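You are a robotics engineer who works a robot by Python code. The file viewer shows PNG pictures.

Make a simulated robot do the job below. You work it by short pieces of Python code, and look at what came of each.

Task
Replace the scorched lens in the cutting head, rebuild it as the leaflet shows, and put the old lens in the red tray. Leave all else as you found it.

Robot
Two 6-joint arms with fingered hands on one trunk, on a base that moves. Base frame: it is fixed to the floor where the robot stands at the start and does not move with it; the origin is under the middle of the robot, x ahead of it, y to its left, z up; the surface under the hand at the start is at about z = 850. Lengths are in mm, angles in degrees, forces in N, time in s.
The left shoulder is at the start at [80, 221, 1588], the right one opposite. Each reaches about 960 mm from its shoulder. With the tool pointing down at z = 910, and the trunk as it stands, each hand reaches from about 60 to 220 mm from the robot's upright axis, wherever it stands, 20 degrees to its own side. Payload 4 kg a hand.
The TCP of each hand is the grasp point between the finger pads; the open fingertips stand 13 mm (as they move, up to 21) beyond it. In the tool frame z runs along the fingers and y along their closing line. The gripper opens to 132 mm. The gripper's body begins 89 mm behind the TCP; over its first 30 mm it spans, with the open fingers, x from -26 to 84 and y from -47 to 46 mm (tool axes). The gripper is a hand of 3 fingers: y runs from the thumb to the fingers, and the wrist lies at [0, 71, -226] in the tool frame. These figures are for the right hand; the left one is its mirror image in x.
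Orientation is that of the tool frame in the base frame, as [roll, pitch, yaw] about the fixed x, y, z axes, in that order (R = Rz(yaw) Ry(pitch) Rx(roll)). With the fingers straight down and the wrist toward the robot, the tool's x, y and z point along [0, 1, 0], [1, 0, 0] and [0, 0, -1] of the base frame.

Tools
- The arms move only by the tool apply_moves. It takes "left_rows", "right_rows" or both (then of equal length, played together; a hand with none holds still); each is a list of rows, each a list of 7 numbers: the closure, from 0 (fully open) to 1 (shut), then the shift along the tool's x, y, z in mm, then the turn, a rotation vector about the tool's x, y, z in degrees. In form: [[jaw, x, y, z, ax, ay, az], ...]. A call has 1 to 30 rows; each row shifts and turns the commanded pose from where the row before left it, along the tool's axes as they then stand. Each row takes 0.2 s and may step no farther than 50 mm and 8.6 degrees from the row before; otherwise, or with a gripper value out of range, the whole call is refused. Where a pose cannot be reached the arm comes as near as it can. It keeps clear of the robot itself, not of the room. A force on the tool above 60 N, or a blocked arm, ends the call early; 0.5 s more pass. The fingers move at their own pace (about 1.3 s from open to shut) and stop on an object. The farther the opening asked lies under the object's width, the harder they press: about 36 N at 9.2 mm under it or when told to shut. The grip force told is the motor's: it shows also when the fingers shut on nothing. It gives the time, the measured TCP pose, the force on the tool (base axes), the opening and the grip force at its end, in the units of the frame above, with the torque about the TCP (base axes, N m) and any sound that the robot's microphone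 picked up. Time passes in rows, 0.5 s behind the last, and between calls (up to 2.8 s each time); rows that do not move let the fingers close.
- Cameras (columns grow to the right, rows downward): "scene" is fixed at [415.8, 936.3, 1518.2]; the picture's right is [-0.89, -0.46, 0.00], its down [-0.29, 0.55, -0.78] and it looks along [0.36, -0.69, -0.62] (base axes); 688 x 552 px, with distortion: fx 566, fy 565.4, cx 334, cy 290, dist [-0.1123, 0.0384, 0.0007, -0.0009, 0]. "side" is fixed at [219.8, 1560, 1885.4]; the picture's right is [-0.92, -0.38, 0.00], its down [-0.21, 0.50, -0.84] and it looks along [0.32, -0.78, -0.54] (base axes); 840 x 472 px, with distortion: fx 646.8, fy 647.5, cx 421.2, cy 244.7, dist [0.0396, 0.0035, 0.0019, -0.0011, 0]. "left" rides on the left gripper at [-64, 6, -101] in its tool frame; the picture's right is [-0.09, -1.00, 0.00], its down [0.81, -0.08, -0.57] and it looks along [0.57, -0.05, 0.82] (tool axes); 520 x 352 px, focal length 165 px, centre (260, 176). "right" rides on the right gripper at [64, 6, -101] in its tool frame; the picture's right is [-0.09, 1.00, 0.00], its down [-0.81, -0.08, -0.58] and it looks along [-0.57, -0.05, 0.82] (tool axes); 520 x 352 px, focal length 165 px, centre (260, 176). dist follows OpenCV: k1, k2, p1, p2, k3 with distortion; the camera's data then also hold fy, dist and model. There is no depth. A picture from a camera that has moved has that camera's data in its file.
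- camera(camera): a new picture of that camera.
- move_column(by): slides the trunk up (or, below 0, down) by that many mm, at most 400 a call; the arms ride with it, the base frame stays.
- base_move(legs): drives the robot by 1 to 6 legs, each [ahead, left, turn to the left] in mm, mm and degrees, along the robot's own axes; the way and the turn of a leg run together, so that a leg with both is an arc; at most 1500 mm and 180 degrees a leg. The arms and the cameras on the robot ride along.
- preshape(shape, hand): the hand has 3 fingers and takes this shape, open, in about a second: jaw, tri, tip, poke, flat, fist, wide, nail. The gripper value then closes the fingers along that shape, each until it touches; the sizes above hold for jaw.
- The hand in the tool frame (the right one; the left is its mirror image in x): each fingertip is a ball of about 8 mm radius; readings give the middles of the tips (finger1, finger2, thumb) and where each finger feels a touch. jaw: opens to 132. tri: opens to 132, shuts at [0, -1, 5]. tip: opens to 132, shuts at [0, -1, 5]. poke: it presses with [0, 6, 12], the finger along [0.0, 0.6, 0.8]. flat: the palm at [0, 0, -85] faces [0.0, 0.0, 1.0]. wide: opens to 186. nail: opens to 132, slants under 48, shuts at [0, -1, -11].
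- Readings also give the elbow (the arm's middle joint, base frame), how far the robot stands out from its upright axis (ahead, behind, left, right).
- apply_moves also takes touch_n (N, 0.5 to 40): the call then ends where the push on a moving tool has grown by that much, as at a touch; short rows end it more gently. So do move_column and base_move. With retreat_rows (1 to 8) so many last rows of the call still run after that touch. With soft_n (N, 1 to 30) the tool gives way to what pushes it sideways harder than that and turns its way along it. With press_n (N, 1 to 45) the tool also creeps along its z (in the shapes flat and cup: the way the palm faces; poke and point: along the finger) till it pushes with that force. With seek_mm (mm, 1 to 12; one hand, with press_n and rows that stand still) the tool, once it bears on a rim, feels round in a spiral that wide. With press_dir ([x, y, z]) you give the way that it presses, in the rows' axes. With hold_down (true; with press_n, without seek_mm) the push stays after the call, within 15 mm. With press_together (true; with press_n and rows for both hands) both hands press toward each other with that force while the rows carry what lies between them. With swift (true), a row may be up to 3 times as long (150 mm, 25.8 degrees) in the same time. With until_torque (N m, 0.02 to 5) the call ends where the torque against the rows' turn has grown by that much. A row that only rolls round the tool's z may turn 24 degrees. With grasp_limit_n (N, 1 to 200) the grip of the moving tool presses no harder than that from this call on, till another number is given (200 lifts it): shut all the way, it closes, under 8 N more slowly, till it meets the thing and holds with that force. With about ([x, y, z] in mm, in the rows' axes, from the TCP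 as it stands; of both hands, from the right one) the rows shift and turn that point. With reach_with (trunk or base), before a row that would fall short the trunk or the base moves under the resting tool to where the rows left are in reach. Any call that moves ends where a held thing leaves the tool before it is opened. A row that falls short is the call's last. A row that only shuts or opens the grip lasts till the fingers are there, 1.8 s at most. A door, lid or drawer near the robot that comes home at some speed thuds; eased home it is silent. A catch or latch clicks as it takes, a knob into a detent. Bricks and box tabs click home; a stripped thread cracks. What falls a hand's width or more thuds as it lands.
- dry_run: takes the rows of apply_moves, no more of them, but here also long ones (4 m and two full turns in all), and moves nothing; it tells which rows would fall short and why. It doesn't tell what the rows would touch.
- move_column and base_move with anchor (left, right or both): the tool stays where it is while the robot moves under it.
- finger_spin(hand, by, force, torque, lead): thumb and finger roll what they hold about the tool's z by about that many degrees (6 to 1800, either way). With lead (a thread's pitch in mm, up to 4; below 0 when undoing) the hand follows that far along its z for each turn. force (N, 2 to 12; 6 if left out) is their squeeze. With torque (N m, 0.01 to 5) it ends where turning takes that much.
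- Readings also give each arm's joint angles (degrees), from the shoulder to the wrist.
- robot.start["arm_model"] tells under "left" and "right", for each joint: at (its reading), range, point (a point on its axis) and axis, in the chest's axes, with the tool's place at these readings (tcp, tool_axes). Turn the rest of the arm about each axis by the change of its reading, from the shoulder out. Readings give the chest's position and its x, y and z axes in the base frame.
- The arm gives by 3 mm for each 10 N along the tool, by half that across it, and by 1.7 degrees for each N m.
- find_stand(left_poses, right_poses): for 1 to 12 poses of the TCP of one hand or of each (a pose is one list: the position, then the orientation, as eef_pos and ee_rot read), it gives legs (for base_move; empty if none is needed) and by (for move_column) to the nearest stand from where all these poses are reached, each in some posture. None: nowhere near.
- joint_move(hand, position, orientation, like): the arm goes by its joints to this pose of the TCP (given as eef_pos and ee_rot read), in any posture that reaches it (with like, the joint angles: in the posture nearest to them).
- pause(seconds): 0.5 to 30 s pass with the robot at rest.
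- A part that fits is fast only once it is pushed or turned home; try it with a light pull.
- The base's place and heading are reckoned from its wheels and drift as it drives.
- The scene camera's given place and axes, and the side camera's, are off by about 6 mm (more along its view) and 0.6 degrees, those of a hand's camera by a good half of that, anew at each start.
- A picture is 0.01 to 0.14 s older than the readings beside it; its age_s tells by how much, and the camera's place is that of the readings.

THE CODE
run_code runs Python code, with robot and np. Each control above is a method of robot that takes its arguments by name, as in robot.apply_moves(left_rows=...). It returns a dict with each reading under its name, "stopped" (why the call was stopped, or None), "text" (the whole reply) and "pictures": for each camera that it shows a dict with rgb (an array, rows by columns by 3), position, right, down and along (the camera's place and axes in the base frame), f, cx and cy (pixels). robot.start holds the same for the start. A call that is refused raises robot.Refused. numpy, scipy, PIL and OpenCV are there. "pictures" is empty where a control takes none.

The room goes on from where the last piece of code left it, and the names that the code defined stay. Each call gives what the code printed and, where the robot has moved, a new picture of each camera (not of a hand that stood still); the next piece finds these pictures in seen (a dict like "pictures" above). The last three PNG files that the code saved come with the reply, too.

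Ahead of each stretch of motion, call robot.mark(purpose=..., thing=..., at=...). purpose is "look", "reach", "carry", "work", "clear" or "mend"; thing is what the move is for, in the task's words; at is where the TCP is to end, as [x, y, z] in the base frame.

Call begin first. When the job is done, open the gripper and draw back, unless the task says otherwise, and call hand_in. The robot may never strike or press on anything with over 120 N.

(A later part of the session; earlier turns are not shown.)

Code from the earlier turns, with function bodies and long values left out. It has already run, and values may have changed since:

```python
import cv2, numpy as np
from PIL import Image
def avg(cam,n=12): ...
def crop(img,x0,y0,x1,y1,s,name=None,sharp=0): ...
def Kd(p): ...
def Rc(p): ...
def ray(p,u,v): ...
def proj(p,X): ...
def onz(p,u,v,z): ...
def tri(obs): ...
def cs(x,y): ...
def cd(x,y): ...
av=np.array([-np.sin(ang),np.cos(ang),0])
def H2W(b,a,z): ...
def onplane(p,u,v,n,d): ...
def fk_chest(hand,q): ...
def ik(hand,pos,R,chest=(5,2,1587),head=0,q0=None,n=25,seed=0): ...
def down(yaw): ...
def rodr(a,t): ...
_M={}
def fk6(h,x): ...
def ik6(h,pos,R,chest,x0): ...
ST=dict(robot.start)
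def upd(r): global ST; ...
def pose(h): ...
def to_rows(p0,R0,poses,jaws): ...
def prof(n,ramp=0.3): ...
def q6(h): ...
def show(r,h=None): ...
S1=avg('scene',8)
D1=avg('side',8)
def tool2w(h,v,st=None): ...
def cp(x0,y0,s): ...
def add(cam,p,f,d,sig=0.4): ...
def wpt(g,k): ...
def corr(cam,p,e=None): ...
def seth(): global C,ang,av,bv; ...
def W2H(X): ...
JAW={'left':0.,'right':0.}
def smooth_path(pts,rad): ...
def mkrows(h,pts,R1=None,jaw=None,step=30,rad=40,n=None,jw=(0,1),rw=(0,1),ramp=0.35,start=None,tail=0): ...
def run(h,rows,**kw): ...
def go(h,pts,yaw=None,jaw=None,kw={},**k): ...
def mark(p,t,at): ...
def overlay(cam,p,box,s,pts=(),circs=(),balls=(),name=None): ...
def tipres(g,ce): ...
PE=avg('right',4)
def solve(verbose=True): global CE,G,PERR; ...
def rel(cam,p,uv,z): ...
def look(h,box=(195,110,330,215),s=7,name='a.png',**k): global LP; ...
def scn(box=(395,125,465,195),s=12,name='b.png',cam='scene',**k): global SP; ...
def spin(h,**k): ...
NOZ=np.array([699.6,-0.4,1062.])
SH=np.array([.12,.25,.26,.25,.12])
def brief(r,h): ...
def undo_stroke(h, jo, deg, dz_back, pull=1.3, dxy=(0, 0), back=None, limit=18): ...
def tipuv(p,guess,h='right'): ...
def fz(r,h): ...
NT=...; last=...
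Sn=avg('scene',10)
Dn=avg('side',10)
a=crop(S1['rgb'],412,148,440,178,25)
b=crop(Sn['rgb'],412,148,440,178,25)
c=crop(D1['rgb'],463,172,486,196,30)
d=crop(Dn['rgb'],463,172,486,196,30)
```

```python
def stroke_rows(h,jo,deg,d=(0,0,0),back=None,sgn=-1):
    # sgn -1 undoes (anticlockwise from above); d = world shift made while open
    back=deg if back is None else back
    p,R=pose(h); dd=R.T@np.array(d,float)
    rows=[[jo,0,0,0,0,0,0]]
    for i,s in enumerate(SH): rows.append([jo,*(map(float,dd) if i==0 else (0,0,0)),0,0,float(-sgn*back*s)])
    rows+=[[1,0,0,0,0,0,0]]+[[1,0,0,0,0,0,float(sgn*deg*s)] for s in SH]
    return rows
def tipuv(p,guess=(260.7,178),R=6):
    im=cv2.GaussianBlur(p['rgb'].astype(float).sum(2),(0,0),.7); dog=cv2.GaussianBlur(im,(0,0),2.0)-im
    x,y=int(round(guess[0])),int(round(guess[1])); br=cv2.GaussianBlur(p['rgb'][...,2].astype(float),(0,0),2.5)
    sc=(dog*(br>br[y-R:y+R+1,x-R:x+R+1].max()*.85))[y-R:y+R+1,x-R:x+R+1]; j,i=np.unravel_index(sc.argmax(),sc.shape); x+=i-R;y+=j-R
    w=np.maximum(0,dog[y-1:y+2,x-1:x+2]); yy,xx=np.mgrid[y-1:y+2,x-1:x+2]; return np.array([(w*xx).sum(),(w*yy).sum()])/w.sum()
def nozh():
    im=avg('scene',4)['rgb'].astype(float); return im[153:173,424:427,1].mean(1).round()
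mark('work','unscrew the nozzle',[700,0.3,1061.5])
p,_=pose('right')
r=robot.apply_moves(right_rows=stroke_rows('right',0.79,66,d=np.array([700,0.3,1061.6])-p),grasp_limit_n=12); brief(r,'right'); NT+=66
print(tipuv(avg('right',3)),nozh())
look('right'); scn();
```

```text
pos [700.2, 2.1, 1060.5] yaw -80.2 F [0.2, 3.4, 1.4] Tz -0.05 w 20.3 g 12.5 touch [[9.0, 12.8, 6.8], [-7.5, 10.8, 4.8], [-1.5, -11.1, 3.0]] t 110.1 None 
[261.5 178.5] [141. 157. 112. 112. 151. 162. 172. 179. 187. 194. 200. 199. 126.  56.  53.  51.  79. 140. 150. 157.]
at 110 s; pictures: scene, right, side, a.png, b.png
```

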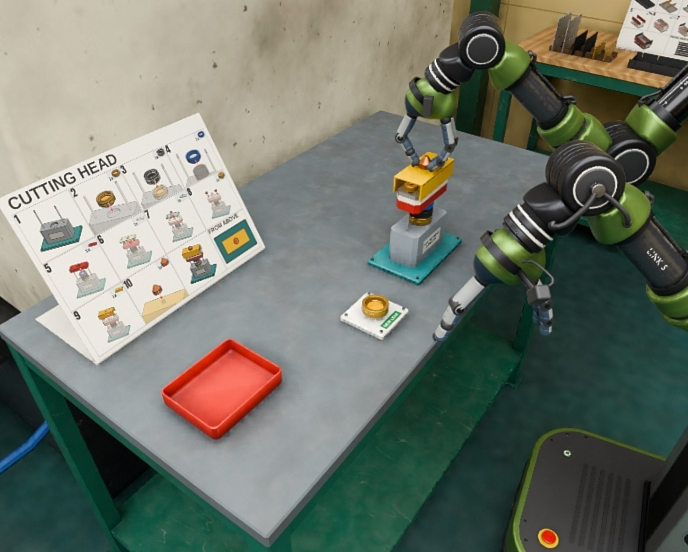

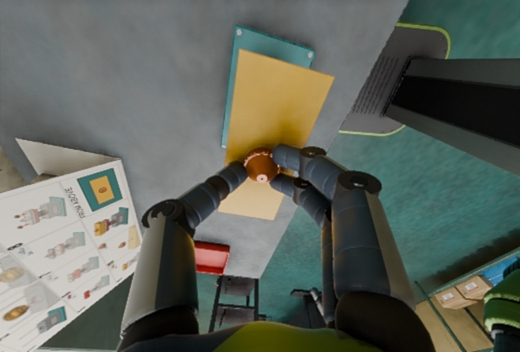

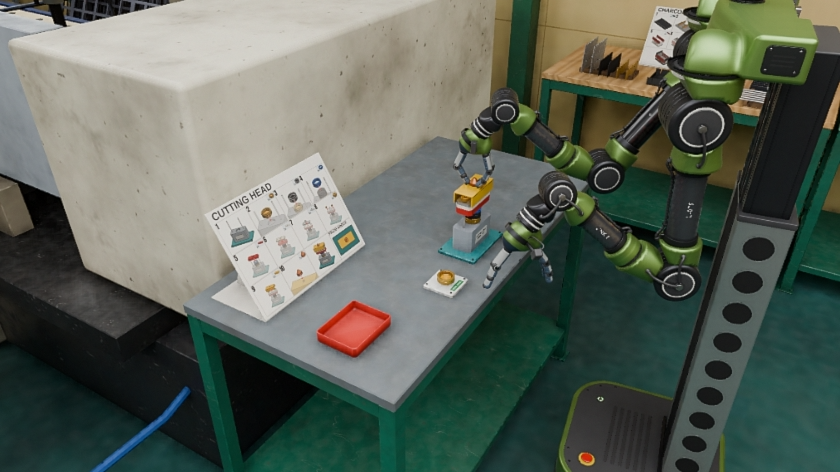

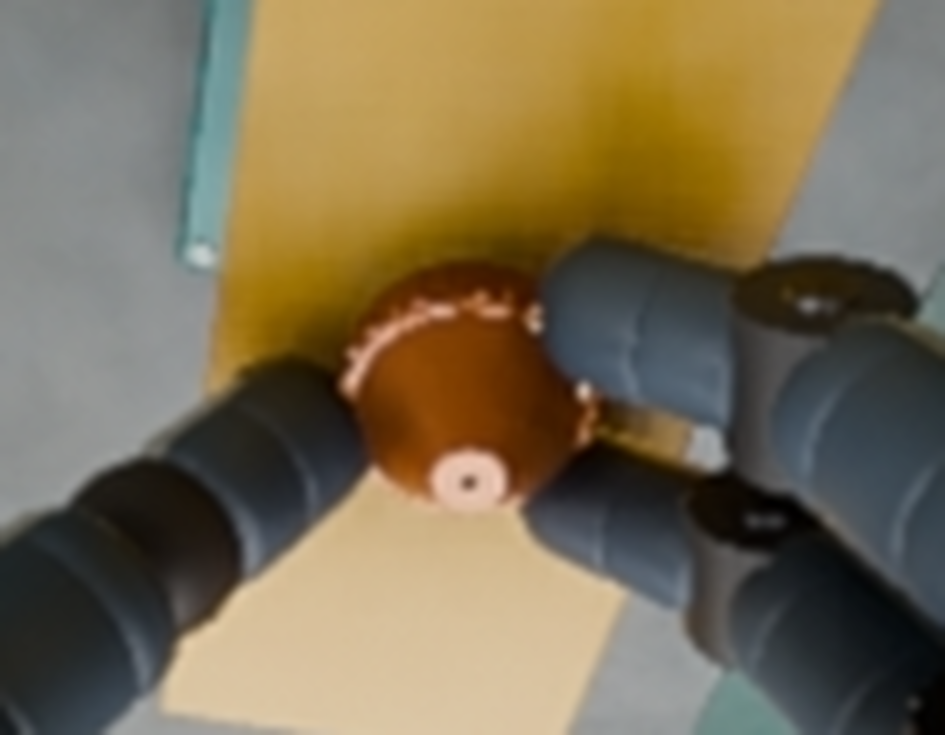

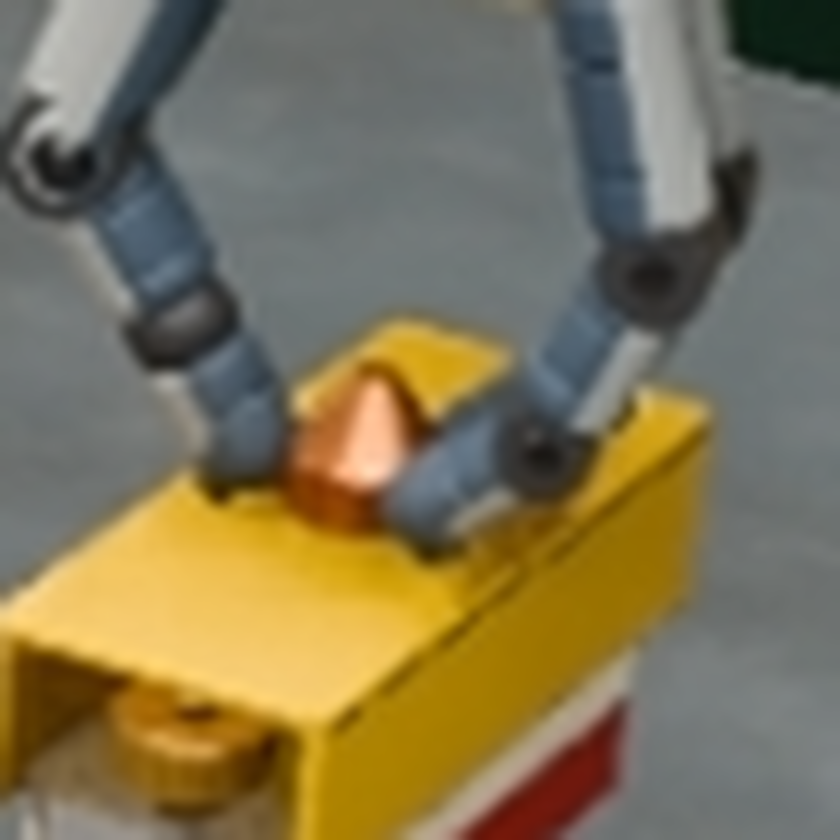

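```python
for i in range(2):
    rows=stroke_rows('right',0.79,66,d=(0,0.5,0.3) if i==0 else (0,0,0))+stroke_rows('right',0.79,66)
    r=robot.apply_moves(right_rows=rows,grasp_limit_n=12); brief(r,'right'); NT+=132
    print(NT,tipuv(avg('right',3)),nozh())
look('right'); scn();
```

```text
pos [699.6, 2.1, 1061.1] yaw -80.7 F [-4.4, 2.8, 5.5] Tz -0.06 w 17.5 g 12.3 touch [[8.7, 12.8, 8.2], [-7.9, 8.1, 5.0], [-0.8, -12.3, 4.2]] t 117.4 None 
525 [259.1 177.5] [142. 157. 102. 120. 164. 173. 181. 185. 191. 196. 202. 202.  83.  54.  59.  53.  82. 138. 149. 156.]
 pos [699.3, 2.2, 1061.3] yaw -80.2 F [-7.7, 3.5, 2.5] Tz -0.08 w 19.5 g 11.7 touch [[10.3, 13.0, 8.2], [-8.3, 6.1, 4.8], [-0.6, -12.5, 2.4]] t 125.0 None 
657 [258.4 176.6] [139. 152. 102. 121. 154. 166. 173. 181. 190. 194. 200. 193.  87.  58.  57.  53.  84. 140. 150. 157.]
at 125 s; pictures: scene, side, a.png, b.png
```

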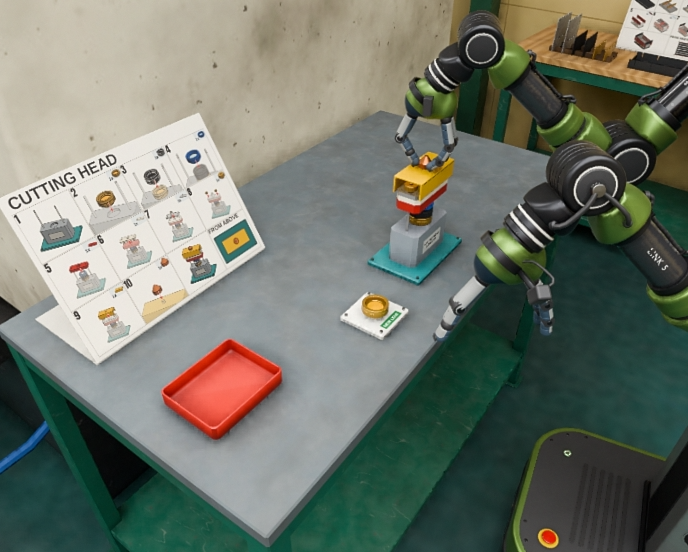

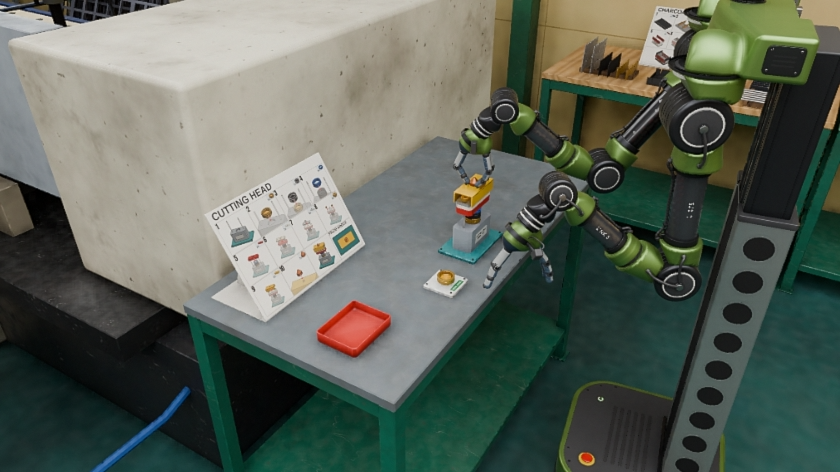

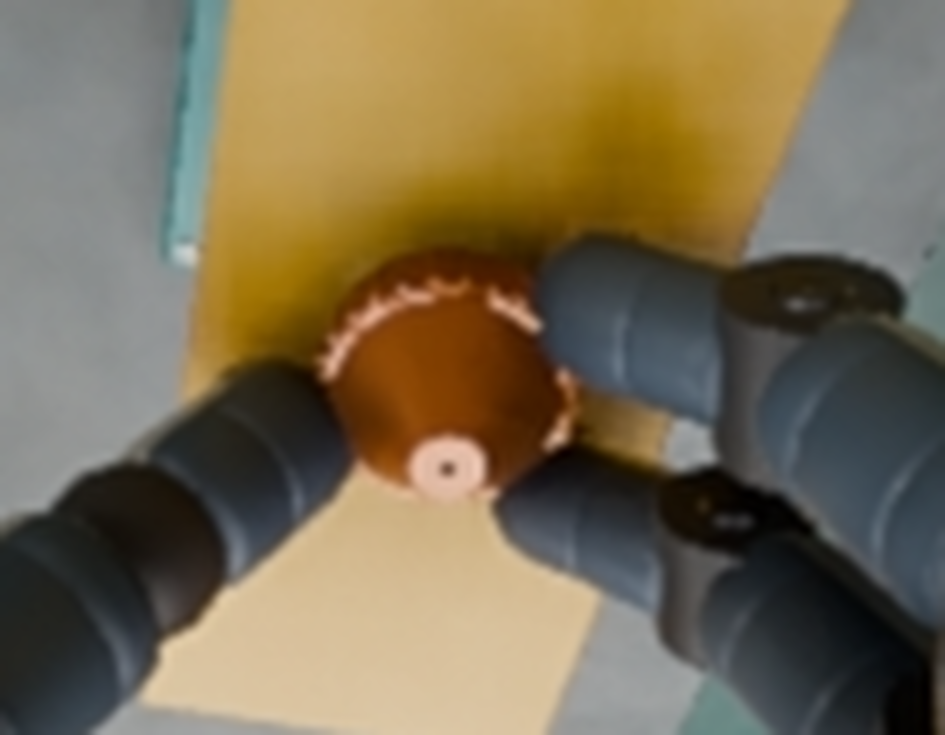

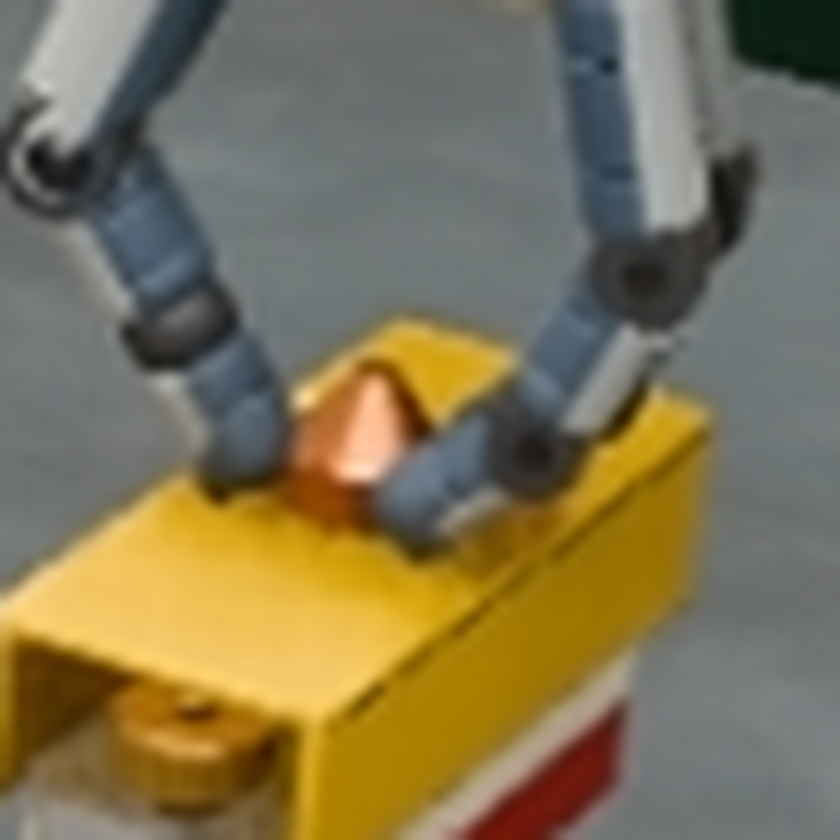

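```python
p,R=pose('right')
d=R.T@np.array([0.2,-0.6,0.6])
rows=[[0.79,0,0,0,0,0,0],[0.79,*map(float,d),0,0,6],[0.79,0,0,0,0,0,8],[0.79,0,0,0,0,0,5],[0.79,0,0,0,0,0,0],[0.79,0,0,0,0,0,0]]
r=robot.apply_moves(right_rows=rows); brief(r,'right'); JAW['right']=.79
look('right'); print(tipuv(LP),nozh()); scn();
```

```text
pos [699.8, 1.7, 1061.4] yaw -99.1 F [0.74, -0.96, 1.84] Tz -0.01 w 27.4 g 0.0 touch [[14.4, 21.4, 13.5], [-8.5, 21.2, 14.4], [3.0, -24.4, 14.4]] t 128.2 None 
[260.9 178.8] [124. 124.  83. 121. 158. 164. 174. 180. 185. 189. 195. 192.  85.  59.  65.  61.  87. 144. 152. 160.]
at 128 s; pictures: scene, right, side, a.png, b.png
```

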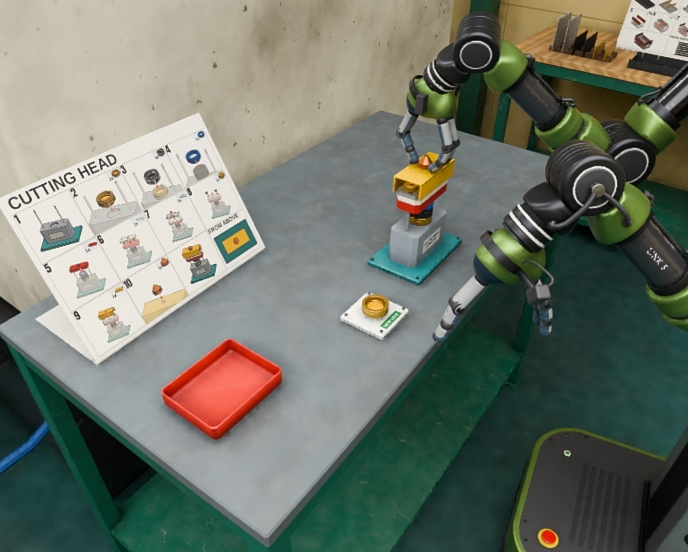

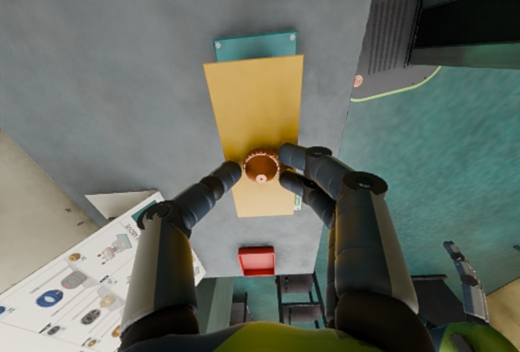

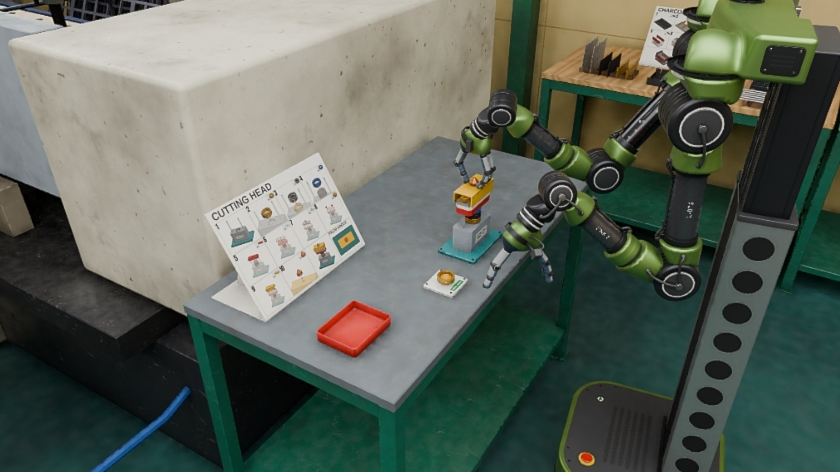

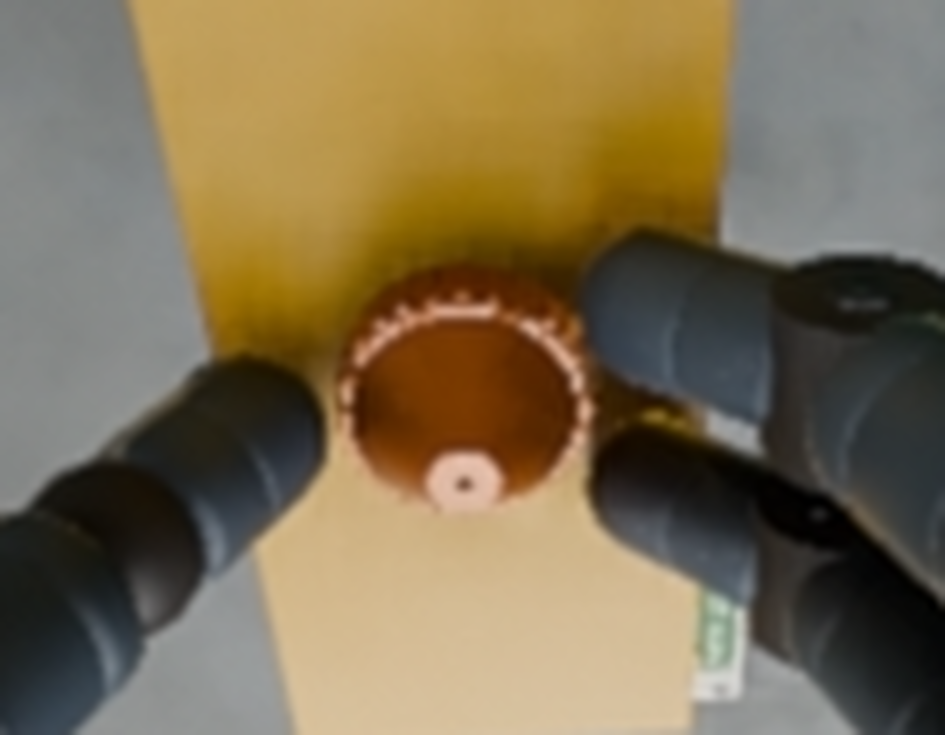

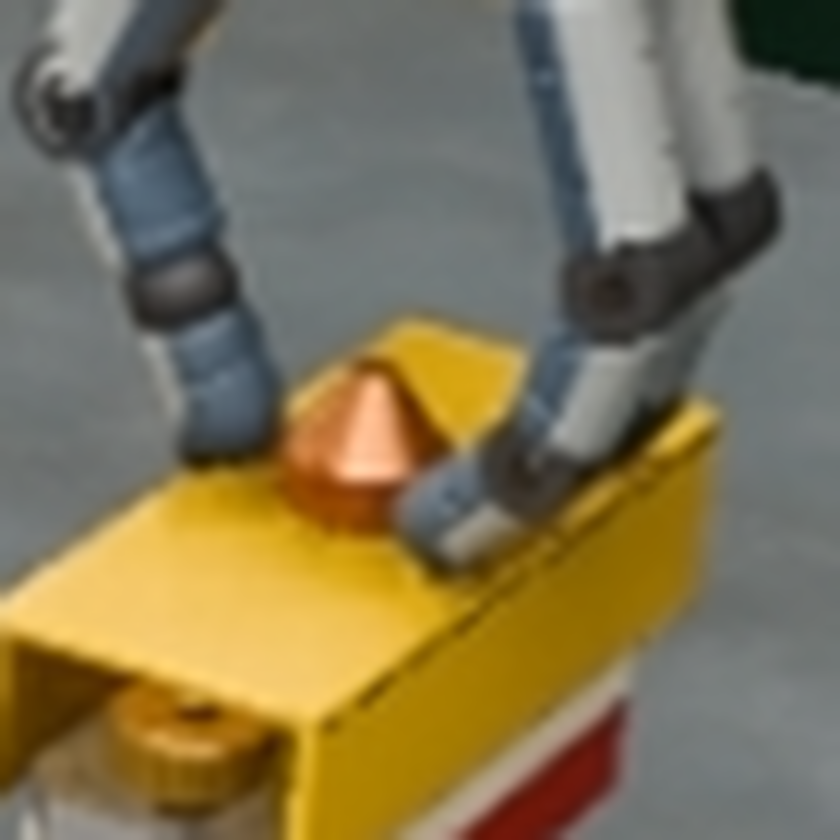

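```python
r=robot.apply_moves(right_rows=[[1,0,0,-0.3,0,0,0],[1,0,0,0,0,0,0],[1,0,0,0,0,0,0],[1,0,0,0,0,0,0]],grasp_limit_n=12); brief(r,'right'); JAW['right']=1
NOZ_OFF=pose('right')
r=robot.apply_moves(right_rows=[[1,0,0,-d,0,0,0] for d in (.7,.7,.7,.7,1,1,1.5,2,3,4)],touch_n=5); brief(r,'right')
look('right'); print(tipuv(LP),nozh()); scn();
```

```text
pos [700.0, 1.7, 1061.4] yaw -99.0 F [1.12, 0.03, 2.63] Tz 0.0 w 18.0 g 11.9 touch [[10.2, 12.1, 6.2], [-7.5, 11.2, 5.0], [1.6, -13.2, 5.7]] t 129.5 None 
 pos [699.9, 1.9, 1061.6] yaw -99.0 F [0.8, -0.6, -1.2] Tz 0.03 w 17.6 g 11.9 touch [[8.8, 11.9, 5.1], [-7.1, 11.0, 4.8], [0.9, -12.1, 3.6]] t 131.4 stopped in row 7 (right hand): the force on the tool changed by as much as was asked; the commanded pose now lies on the row's line, as far along as the tool got 
[261.  178.5] [124. 140.  97. 115. 150. 156. 165. 171. 179. 189. 192. 180. 105.  85.  81.  69.  77. 117. 136. 147.]
at 131 s; pictures: scene, right, side, a.png, b.png
```

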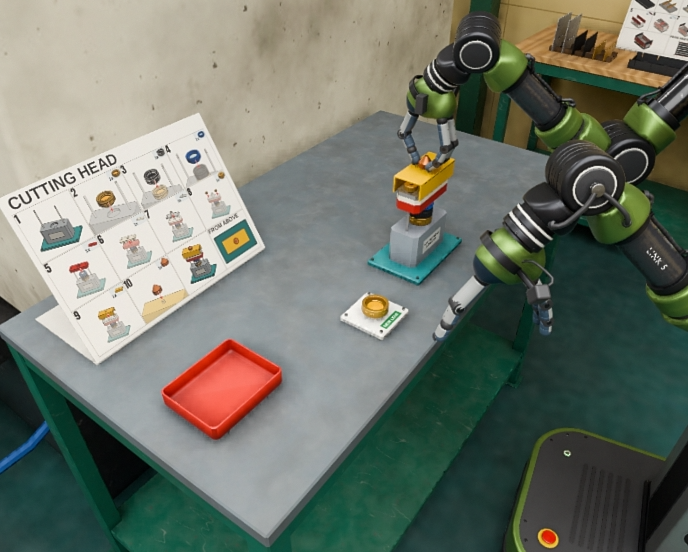

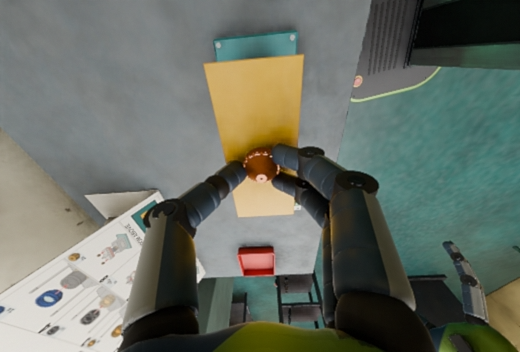

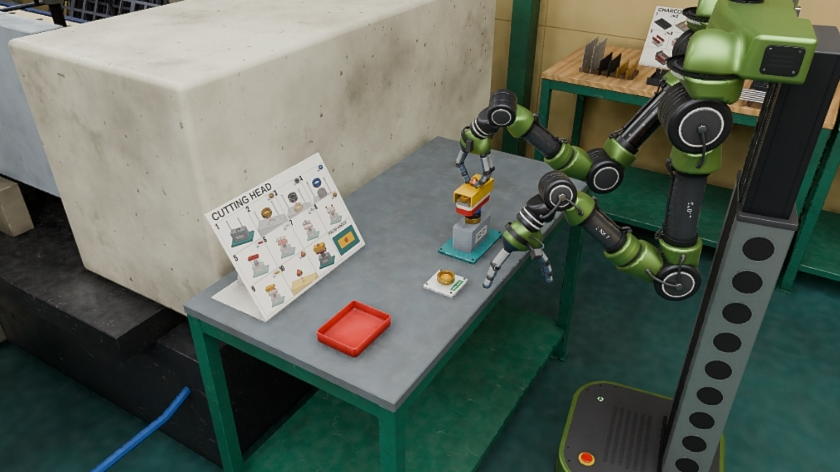

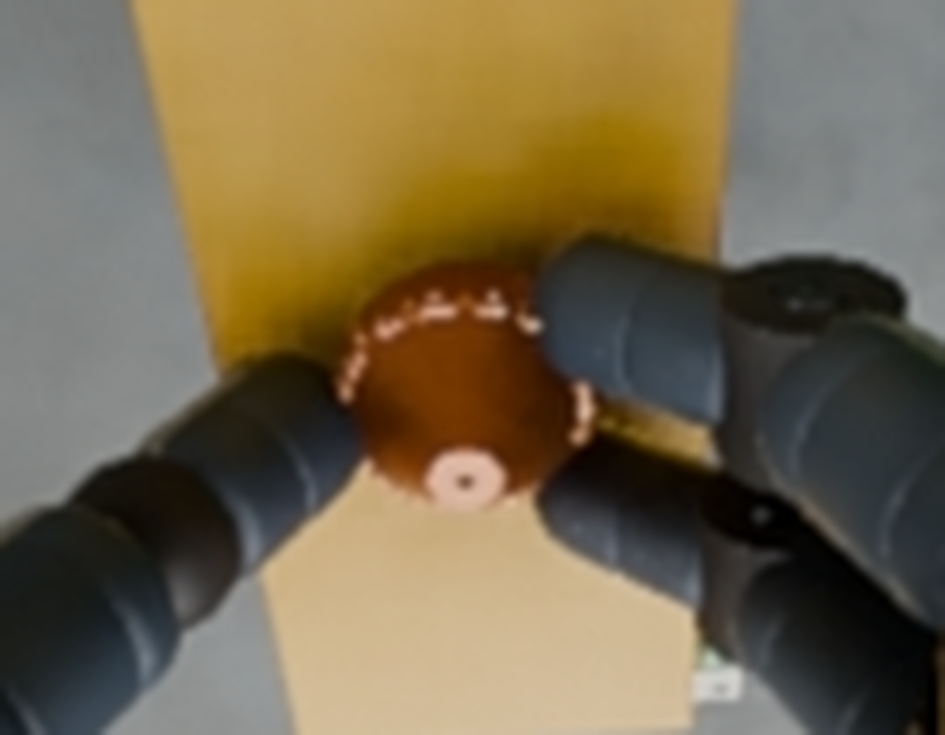

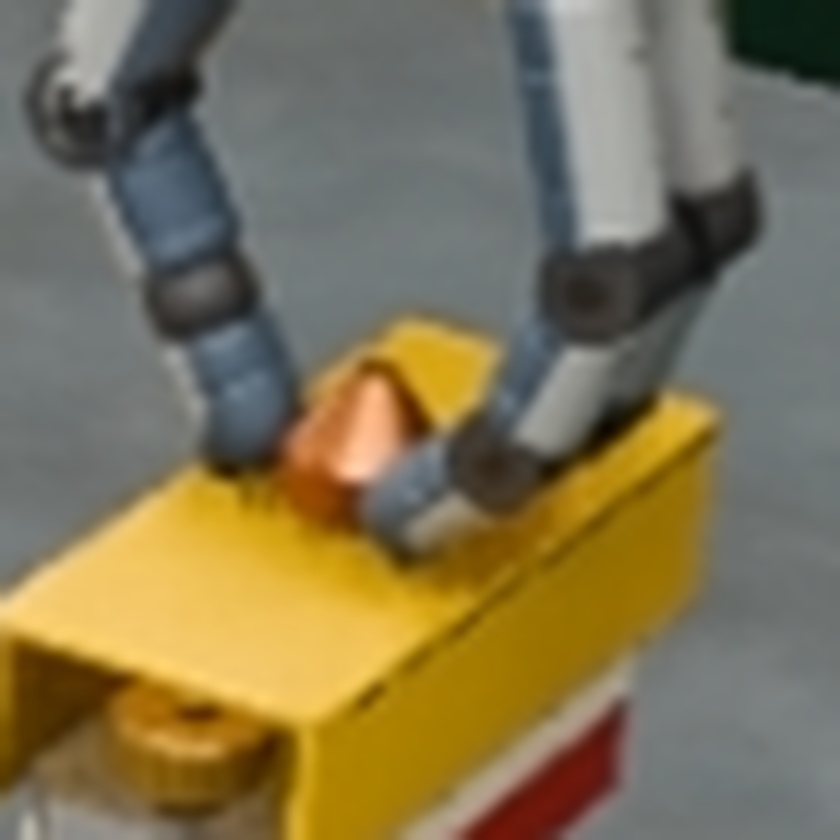

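```python
def edge_fit(p,A,B,w=3.0,n=25,fn=None):
    # sub-pixel edge between image points A and B
    im=p['rgb'].astype(np.float32); im=fn(im) if fn else im[...,0]-im[...,2]
    A,B=np.array(A,float),np.array(B,float); d=(B-A)/np.linalg.norm(B-A); nr=np.array([-d[1],d[0]]); ss=np.arange(-w,w+.01,.1); P_=[]
    for t in np.linspace(0,1,n):
        c=A+(B-A)*t; xy=(c+ss[:,None]*nr).astype(np.float32)
        v=cv2.remap(im,xy[None,:,0],xy[None,:,1],cv2.INTER_CUBIC)[0]; g=np.abs(np.gradient(v)); g=np.maximum(0,g-.4*g.max())
        P_.append(c+nr*(g*ss).sum()/max(g.sum(),1e-6))
    P_=np.array(P_); m=P_.mean(0); u=np.linalg.svd(P_-m)[2][0]; return m,u
def isect(l1,l2):
    t=np.linalg.solve(np.c_[l1[1],-l2[1]],l2[0]-l1[0]); return l1[0]+t[0]*l1[1]
def cover_corners(p):
    q=corr('right',p); c={k:proj(q,wpt(G,k))[0] for k in('c+-','c--','c++','c-+')}
    L=lambda a,b,t0,t1:edge_fit(p,c[a]+(c[b]-c[a])*t0,c[a]+(c[b]-c[a])*t1,w=5)
    top=L('c+-','c--',.1,.9); bot=L('c++','c-+',.1,.8); l=L('c+-','c++',.05,.5); rr=L('c--','c-+',.05,.4)
    return top,bot,l,rr
for nm,p in (('before',PE),('now',avg('right',8))):
    top,bot,l,rr=cover_corners(p); q=corr('right',p)
    t=tipuv(p,(260.5,178.5))
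    e=[W2H(onz(q,*ln[0],1047.)) for ln in (top,bot,l,rr)]
    ca=(e[0][1]+e[1][1])/2
    z=onplane(q,*t,av,ca)
    print(nm,np.round(e,2).tolist(),'tip',t,np.round(z,2).tolist())
```

```text
before [[-0.82, -66.87, 1047.0], [2.9, 65.85, 1047.0], [27.29, -43.74, 1047.0], [-30.14, -47.99, 1047.0]] tip [260.3 178.9] [-1.33, -0.51, 1068.63]
now [[-0.7, -67.52, 1047.0], [2.97, 65.94, 1047.0], [28.26, -43.51, 1047.0], [-29.51, -47.94, 1047.0]] tip [261.  178.5] [-0.2, -0.79, 1072.15]
at 131 s; pictures: none, as the robot has not moved
```

```python
def nozz():
    p=avg('right',5); top,bot,l,rr=cover_corners(p); q=corr('right',p); t=tipuv(p,(260.5,178.5))
    ca=(W2H(onz(q,*top[0],1047.))[1]+W2H(onz(q,*bot[0],1047.))[1])/2
    return t,onplane(q,*t,av,ca)
def pulltest(h,n=3.5):
    z0=pose(h)[0][2]
    r=robot.apply_moves(**{h+'_rows':[[1,0,0,-d,0,0,0] for d in (1,1,1,1,1,1.5,2,2.5)]},touch_n=n); brief(r,h)
    return r['stopped'] is None
rows=[[1,0,0,-.3,0,0,-6],[1,0,0,0,0,0,-8],[1,0,0,0,0,0,-5]]+stroke_rows('right',0.79,66,d=(0,0,0.6))+stroke_rows('right',0.79,66,d=(0,0,0.2))
r=robot.apply_moves(right_rows=rows,grasp_limit_n=12); brief(r,'right'); NT+=151; print(NT,nozz(),nozh())
rows=stroke_rows('right',0.79,66,d=(0,0,0.2))+stroke_rows('right',0.79,66,d=(0,0,0.2))
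r=robot.apply_moves(right_rows=rows,grasp_limit_n=12); brief(r,'right'); NT+=132; print(NT,nozz(),nozh())
print(pulltest('right'))
look('right'); scn();
```

```text
pos [699.7, 1.1, 1063.1] yaw -79.7 F [-2.6, 1.6, -0.7] Tz -0.05 w 18.4 g 12.2 touch [[8.1, 13.5, 4.7], [-8.2, 8.7, 4.9], [1.0, -10.6, 3.8]] t 139.9 None 
808 (array([260.5, 177.4]), array([  -0.1,   -0. , 1072.4])) [124. 134. 110. 141. 165. 174. 180. 190. 194. 198. 205. 197.  82.  51.  53.  63. 100. 144. 153. 160.]
 pos [699.7, 1.1, 1063.6] yaw -79.9 F [-2.8, 1.8, 0.5] Tz -0.03 w 17.9 g 11.8 touch [[8.1, 11.5, 6.1], [-7.7, 10.0, 4.4], [-0.5, -12.1, 4.1]] t 148.0 None 
940 (array([260.4, 176.9]), array([  -0.3,   -0.6, 1072.6])) [124. 125.  99. 140. 166. 171. 181. 187. 192. 199. 202. 176.  75.  50.  55.  70. 111. 143. 154. 161.]
 pos [699.5, 1.1, 1063.7] yaw -79.7 F [-1.9, 0.7, -0.1] Tz -0.04 w 17.6 g 11.5 touch [[7.8, 11.8, 5.8], [-7.3, 9.3, 4.5], [-1.5, -13.0, 5.4]] t 149.4 stopped in row 5 (right hand): the force on the tool changed by as much as was asked; the commanded pose now lies on the row's line, as far along as the tool got 
False
at 149 s; pictures: scene, right, side, a.png, b.png
```

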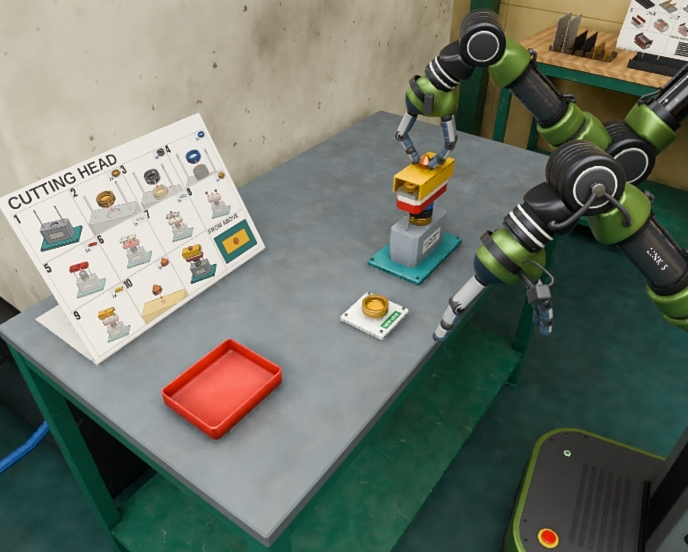

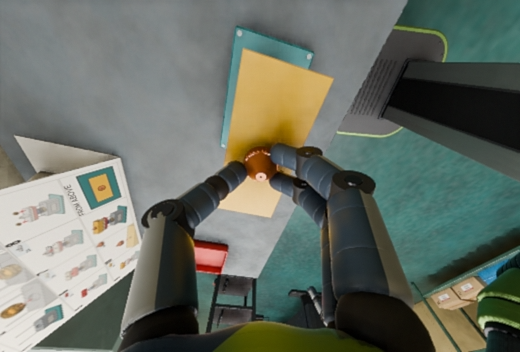

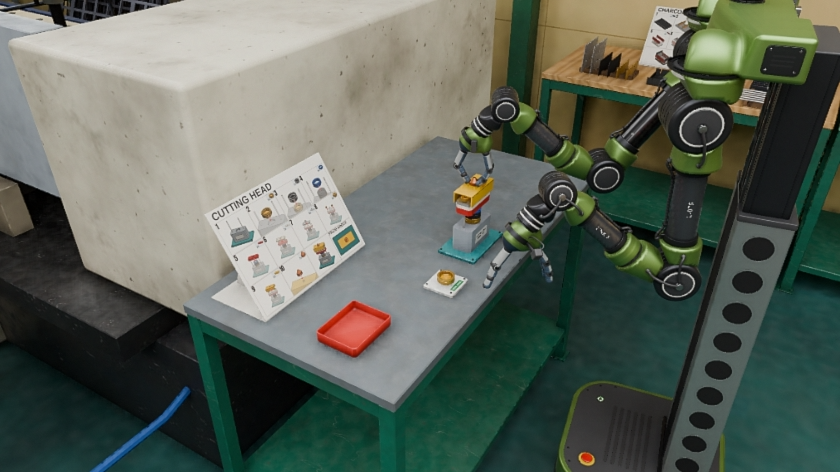

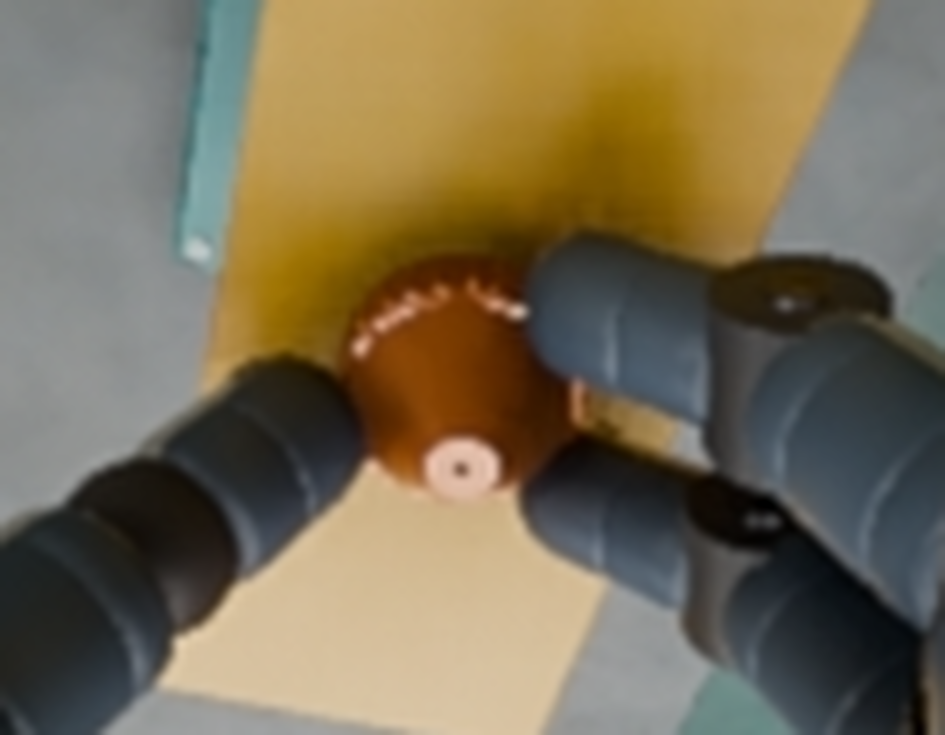

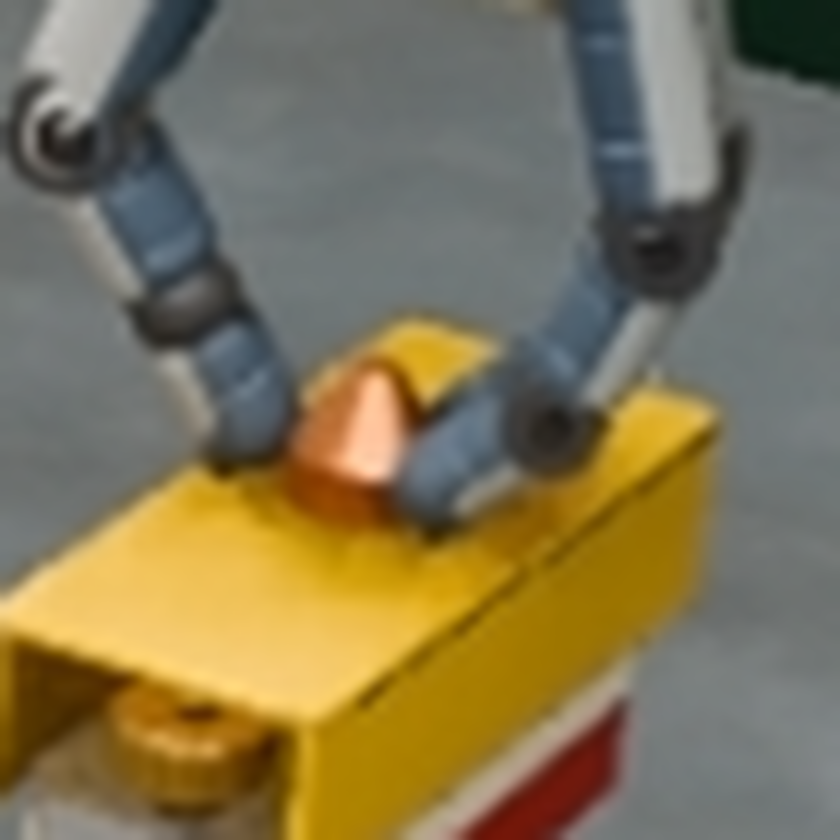

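```python
def yawrange(h,P_,ch,x0,y0=-100):
    rg=_M[h]['rg']; out=[]
    for sgn in (-1,1):
        x=np.array(x0,float); y=y0
        while abs(y-y0)<250:
            xn,e=ik6(h,P_,down(y+sgn*2),ch,x)
            if e>.5 or np.any(xn<rg[:,0]+2) or np.any(xn>rg[:,1]-2) or xn[2]<12: break
            x=xn;y+=sgn*2
        out.append((y,x.round().tolist()))
    return out
ch=np.array(ST['chest position'])
for dz in (0,90,130,179):
    for nm,P_ in (('noz',NOZ),('nut+',H2W(0,51,1035)),('nut-',H2W(0,-51,1035))):
        print(dz,nm,yawrange('right',P_,ch+[0,0,dz],q6('right')))
for P_,yw in ((H2W(0,-200,870),-105),(H2W(-90,-150,862),-105),(H2W(-90,-210,862),-105),(H2W(0,0,985),-99.4)):
    print(P_,ik6('right',P_,down(yw),ch+[0,0,179],q6('right')))
```

```text
0 noz [(-144, [-30.0, 36.0, 89.0, -44.0, -112.0, -118.0]), (-80, [-25.0, 28.0, 102.0, -9.0, -91.0, -169.0])]
0 nut+ [(-152, [-34.0, 40.0, 75.0, -44.0, -113.0, -103.0]), (-74, [-29.0, 30.0, 94.0, -8.0, -84.0, -170.0])]
0 nut- [(-150, [-26.0, 31.0, 92.0, -44.0, -112.0, -116.0]), (-84, [-20.0, 23.0, 106.0, -9.0, -89.0, -169.0])]
90 noz [(-162, [-30.0, 34.0, 76.0, -43.0, -113.0, -94.0]), (-78, [-24.0, 22.0, 95.0, -8.0, -78.0, -169.0])]
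90 nut+ [(-170, [-33.0, 41.0, 58.0, -40.0, -112.0, -78.0]), (-72, [-28.0, 25.0, 86.0, -7.0, -71.0, -170.0])]
90 nut- [(-168, [-26.0, 29.0, 79.0, -43.0, -113.0, -92.0]), (-82, [-20.0, 17.0, 98.0, -8.0, -76.0, -169.0])]
130 noz [(-170, [-30.0, 34.0, 68.0, -41.0, -112.0, -83.0]), (-78, [-24.0, 20.0, 91.0, -8.0, -72.0, -168.0])]
130 nut+ [(-186, [-32.0, 46.0, 43.0, -33.0, -113.0, -58.0]), (-72, [-28.0, 23.0, 81.0, -7.0, -65.0, -169.0])]
130 nut- [(-176, [-25.0, 30.0, 71.0, -40.0, -112.0, -81.0]), (-82, [-20.0, 15.0, 93.0, -8.0, -70.0, -168.0])]
179 noz [(-184, [-29.0, 37.0, 55.0, -36.0, -112.0, -65.0]), (-76, [-24.0, 18.0, 85.0, -7.0, -64.0, -169.0])]
179 nut+ [(-192, [-32.0, 55.0, 17.0, -28.0, -101.0, -44.0]), (-72, [-28.0, 23.0, 74.0, -8.0, -58.0, -168.0])]
179 nut- [(-192, [-24.0, 33.0, 57.0, -34.0, -113.0, -61.0]), (-80, [-20.0, 14.0, 87.0, -7.0, -62.0, -169.0])]
[ 668.1 -197.6  870. ] (array([  -5.6,   10.1,   64.1,  -21.5,  -38.1, -146.8]), np.float64(0.0006364452375424151))
[ 587.4 -133.6  862. ] (array([ -17.2,   -0.6,   75.6,  -29.6,  -43.8, -131.9]), np.float64(0.0001344773997389104))
[ 577.7 -192.8  862. ] (array([  -7.9,   -4.1,   79.4,  -22.9,  -40. , -144.2]), np.float64(0.0004866377194553819))
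[700.7  -0.3 985. ] (array([ -27.2,   20.2,   69.6,  -26.5,  -58.9, -135.9]), np.float64(0.025527116496689792))
at 149 s; pictures: none, as the robot has not moved
```

```python
mark('work','unscrew the nozzle (trunk up for longer strokes)',[699.8,1,1063.5])
r=robot.apply_moves(right_rows=[[0.76,0,0,0,0,0,0]]); JAW['right']=.76
r=robot.move_column(by=175,anchor='right'); brief(r,'right'); print(r['right_joint angles'],r['chest position'],r["right joints allow a turn about the tool's z of"] if "right joints allow a turn about the tool's z of" in r else '')
print(nozz())
look('right'); scn();
```

```text
pos [699.9, -0.0, 1063.0] yaw -79.8 F [0.2, 0.6, 0.1] Tz 0.0 w 30.5 g 0.1 touch None t 154.2 None 
[-24.9, 18.2, 0.0, 86.8, -10.4, -66.2, -164.5] [103.8, 1.0, 1584.3] 
(array([262.1, 178.6]), array([  -0.1,   -1.8, 1072.6]))
at 154 s; pictures: scene, right, left, side, a.png, b.png
```

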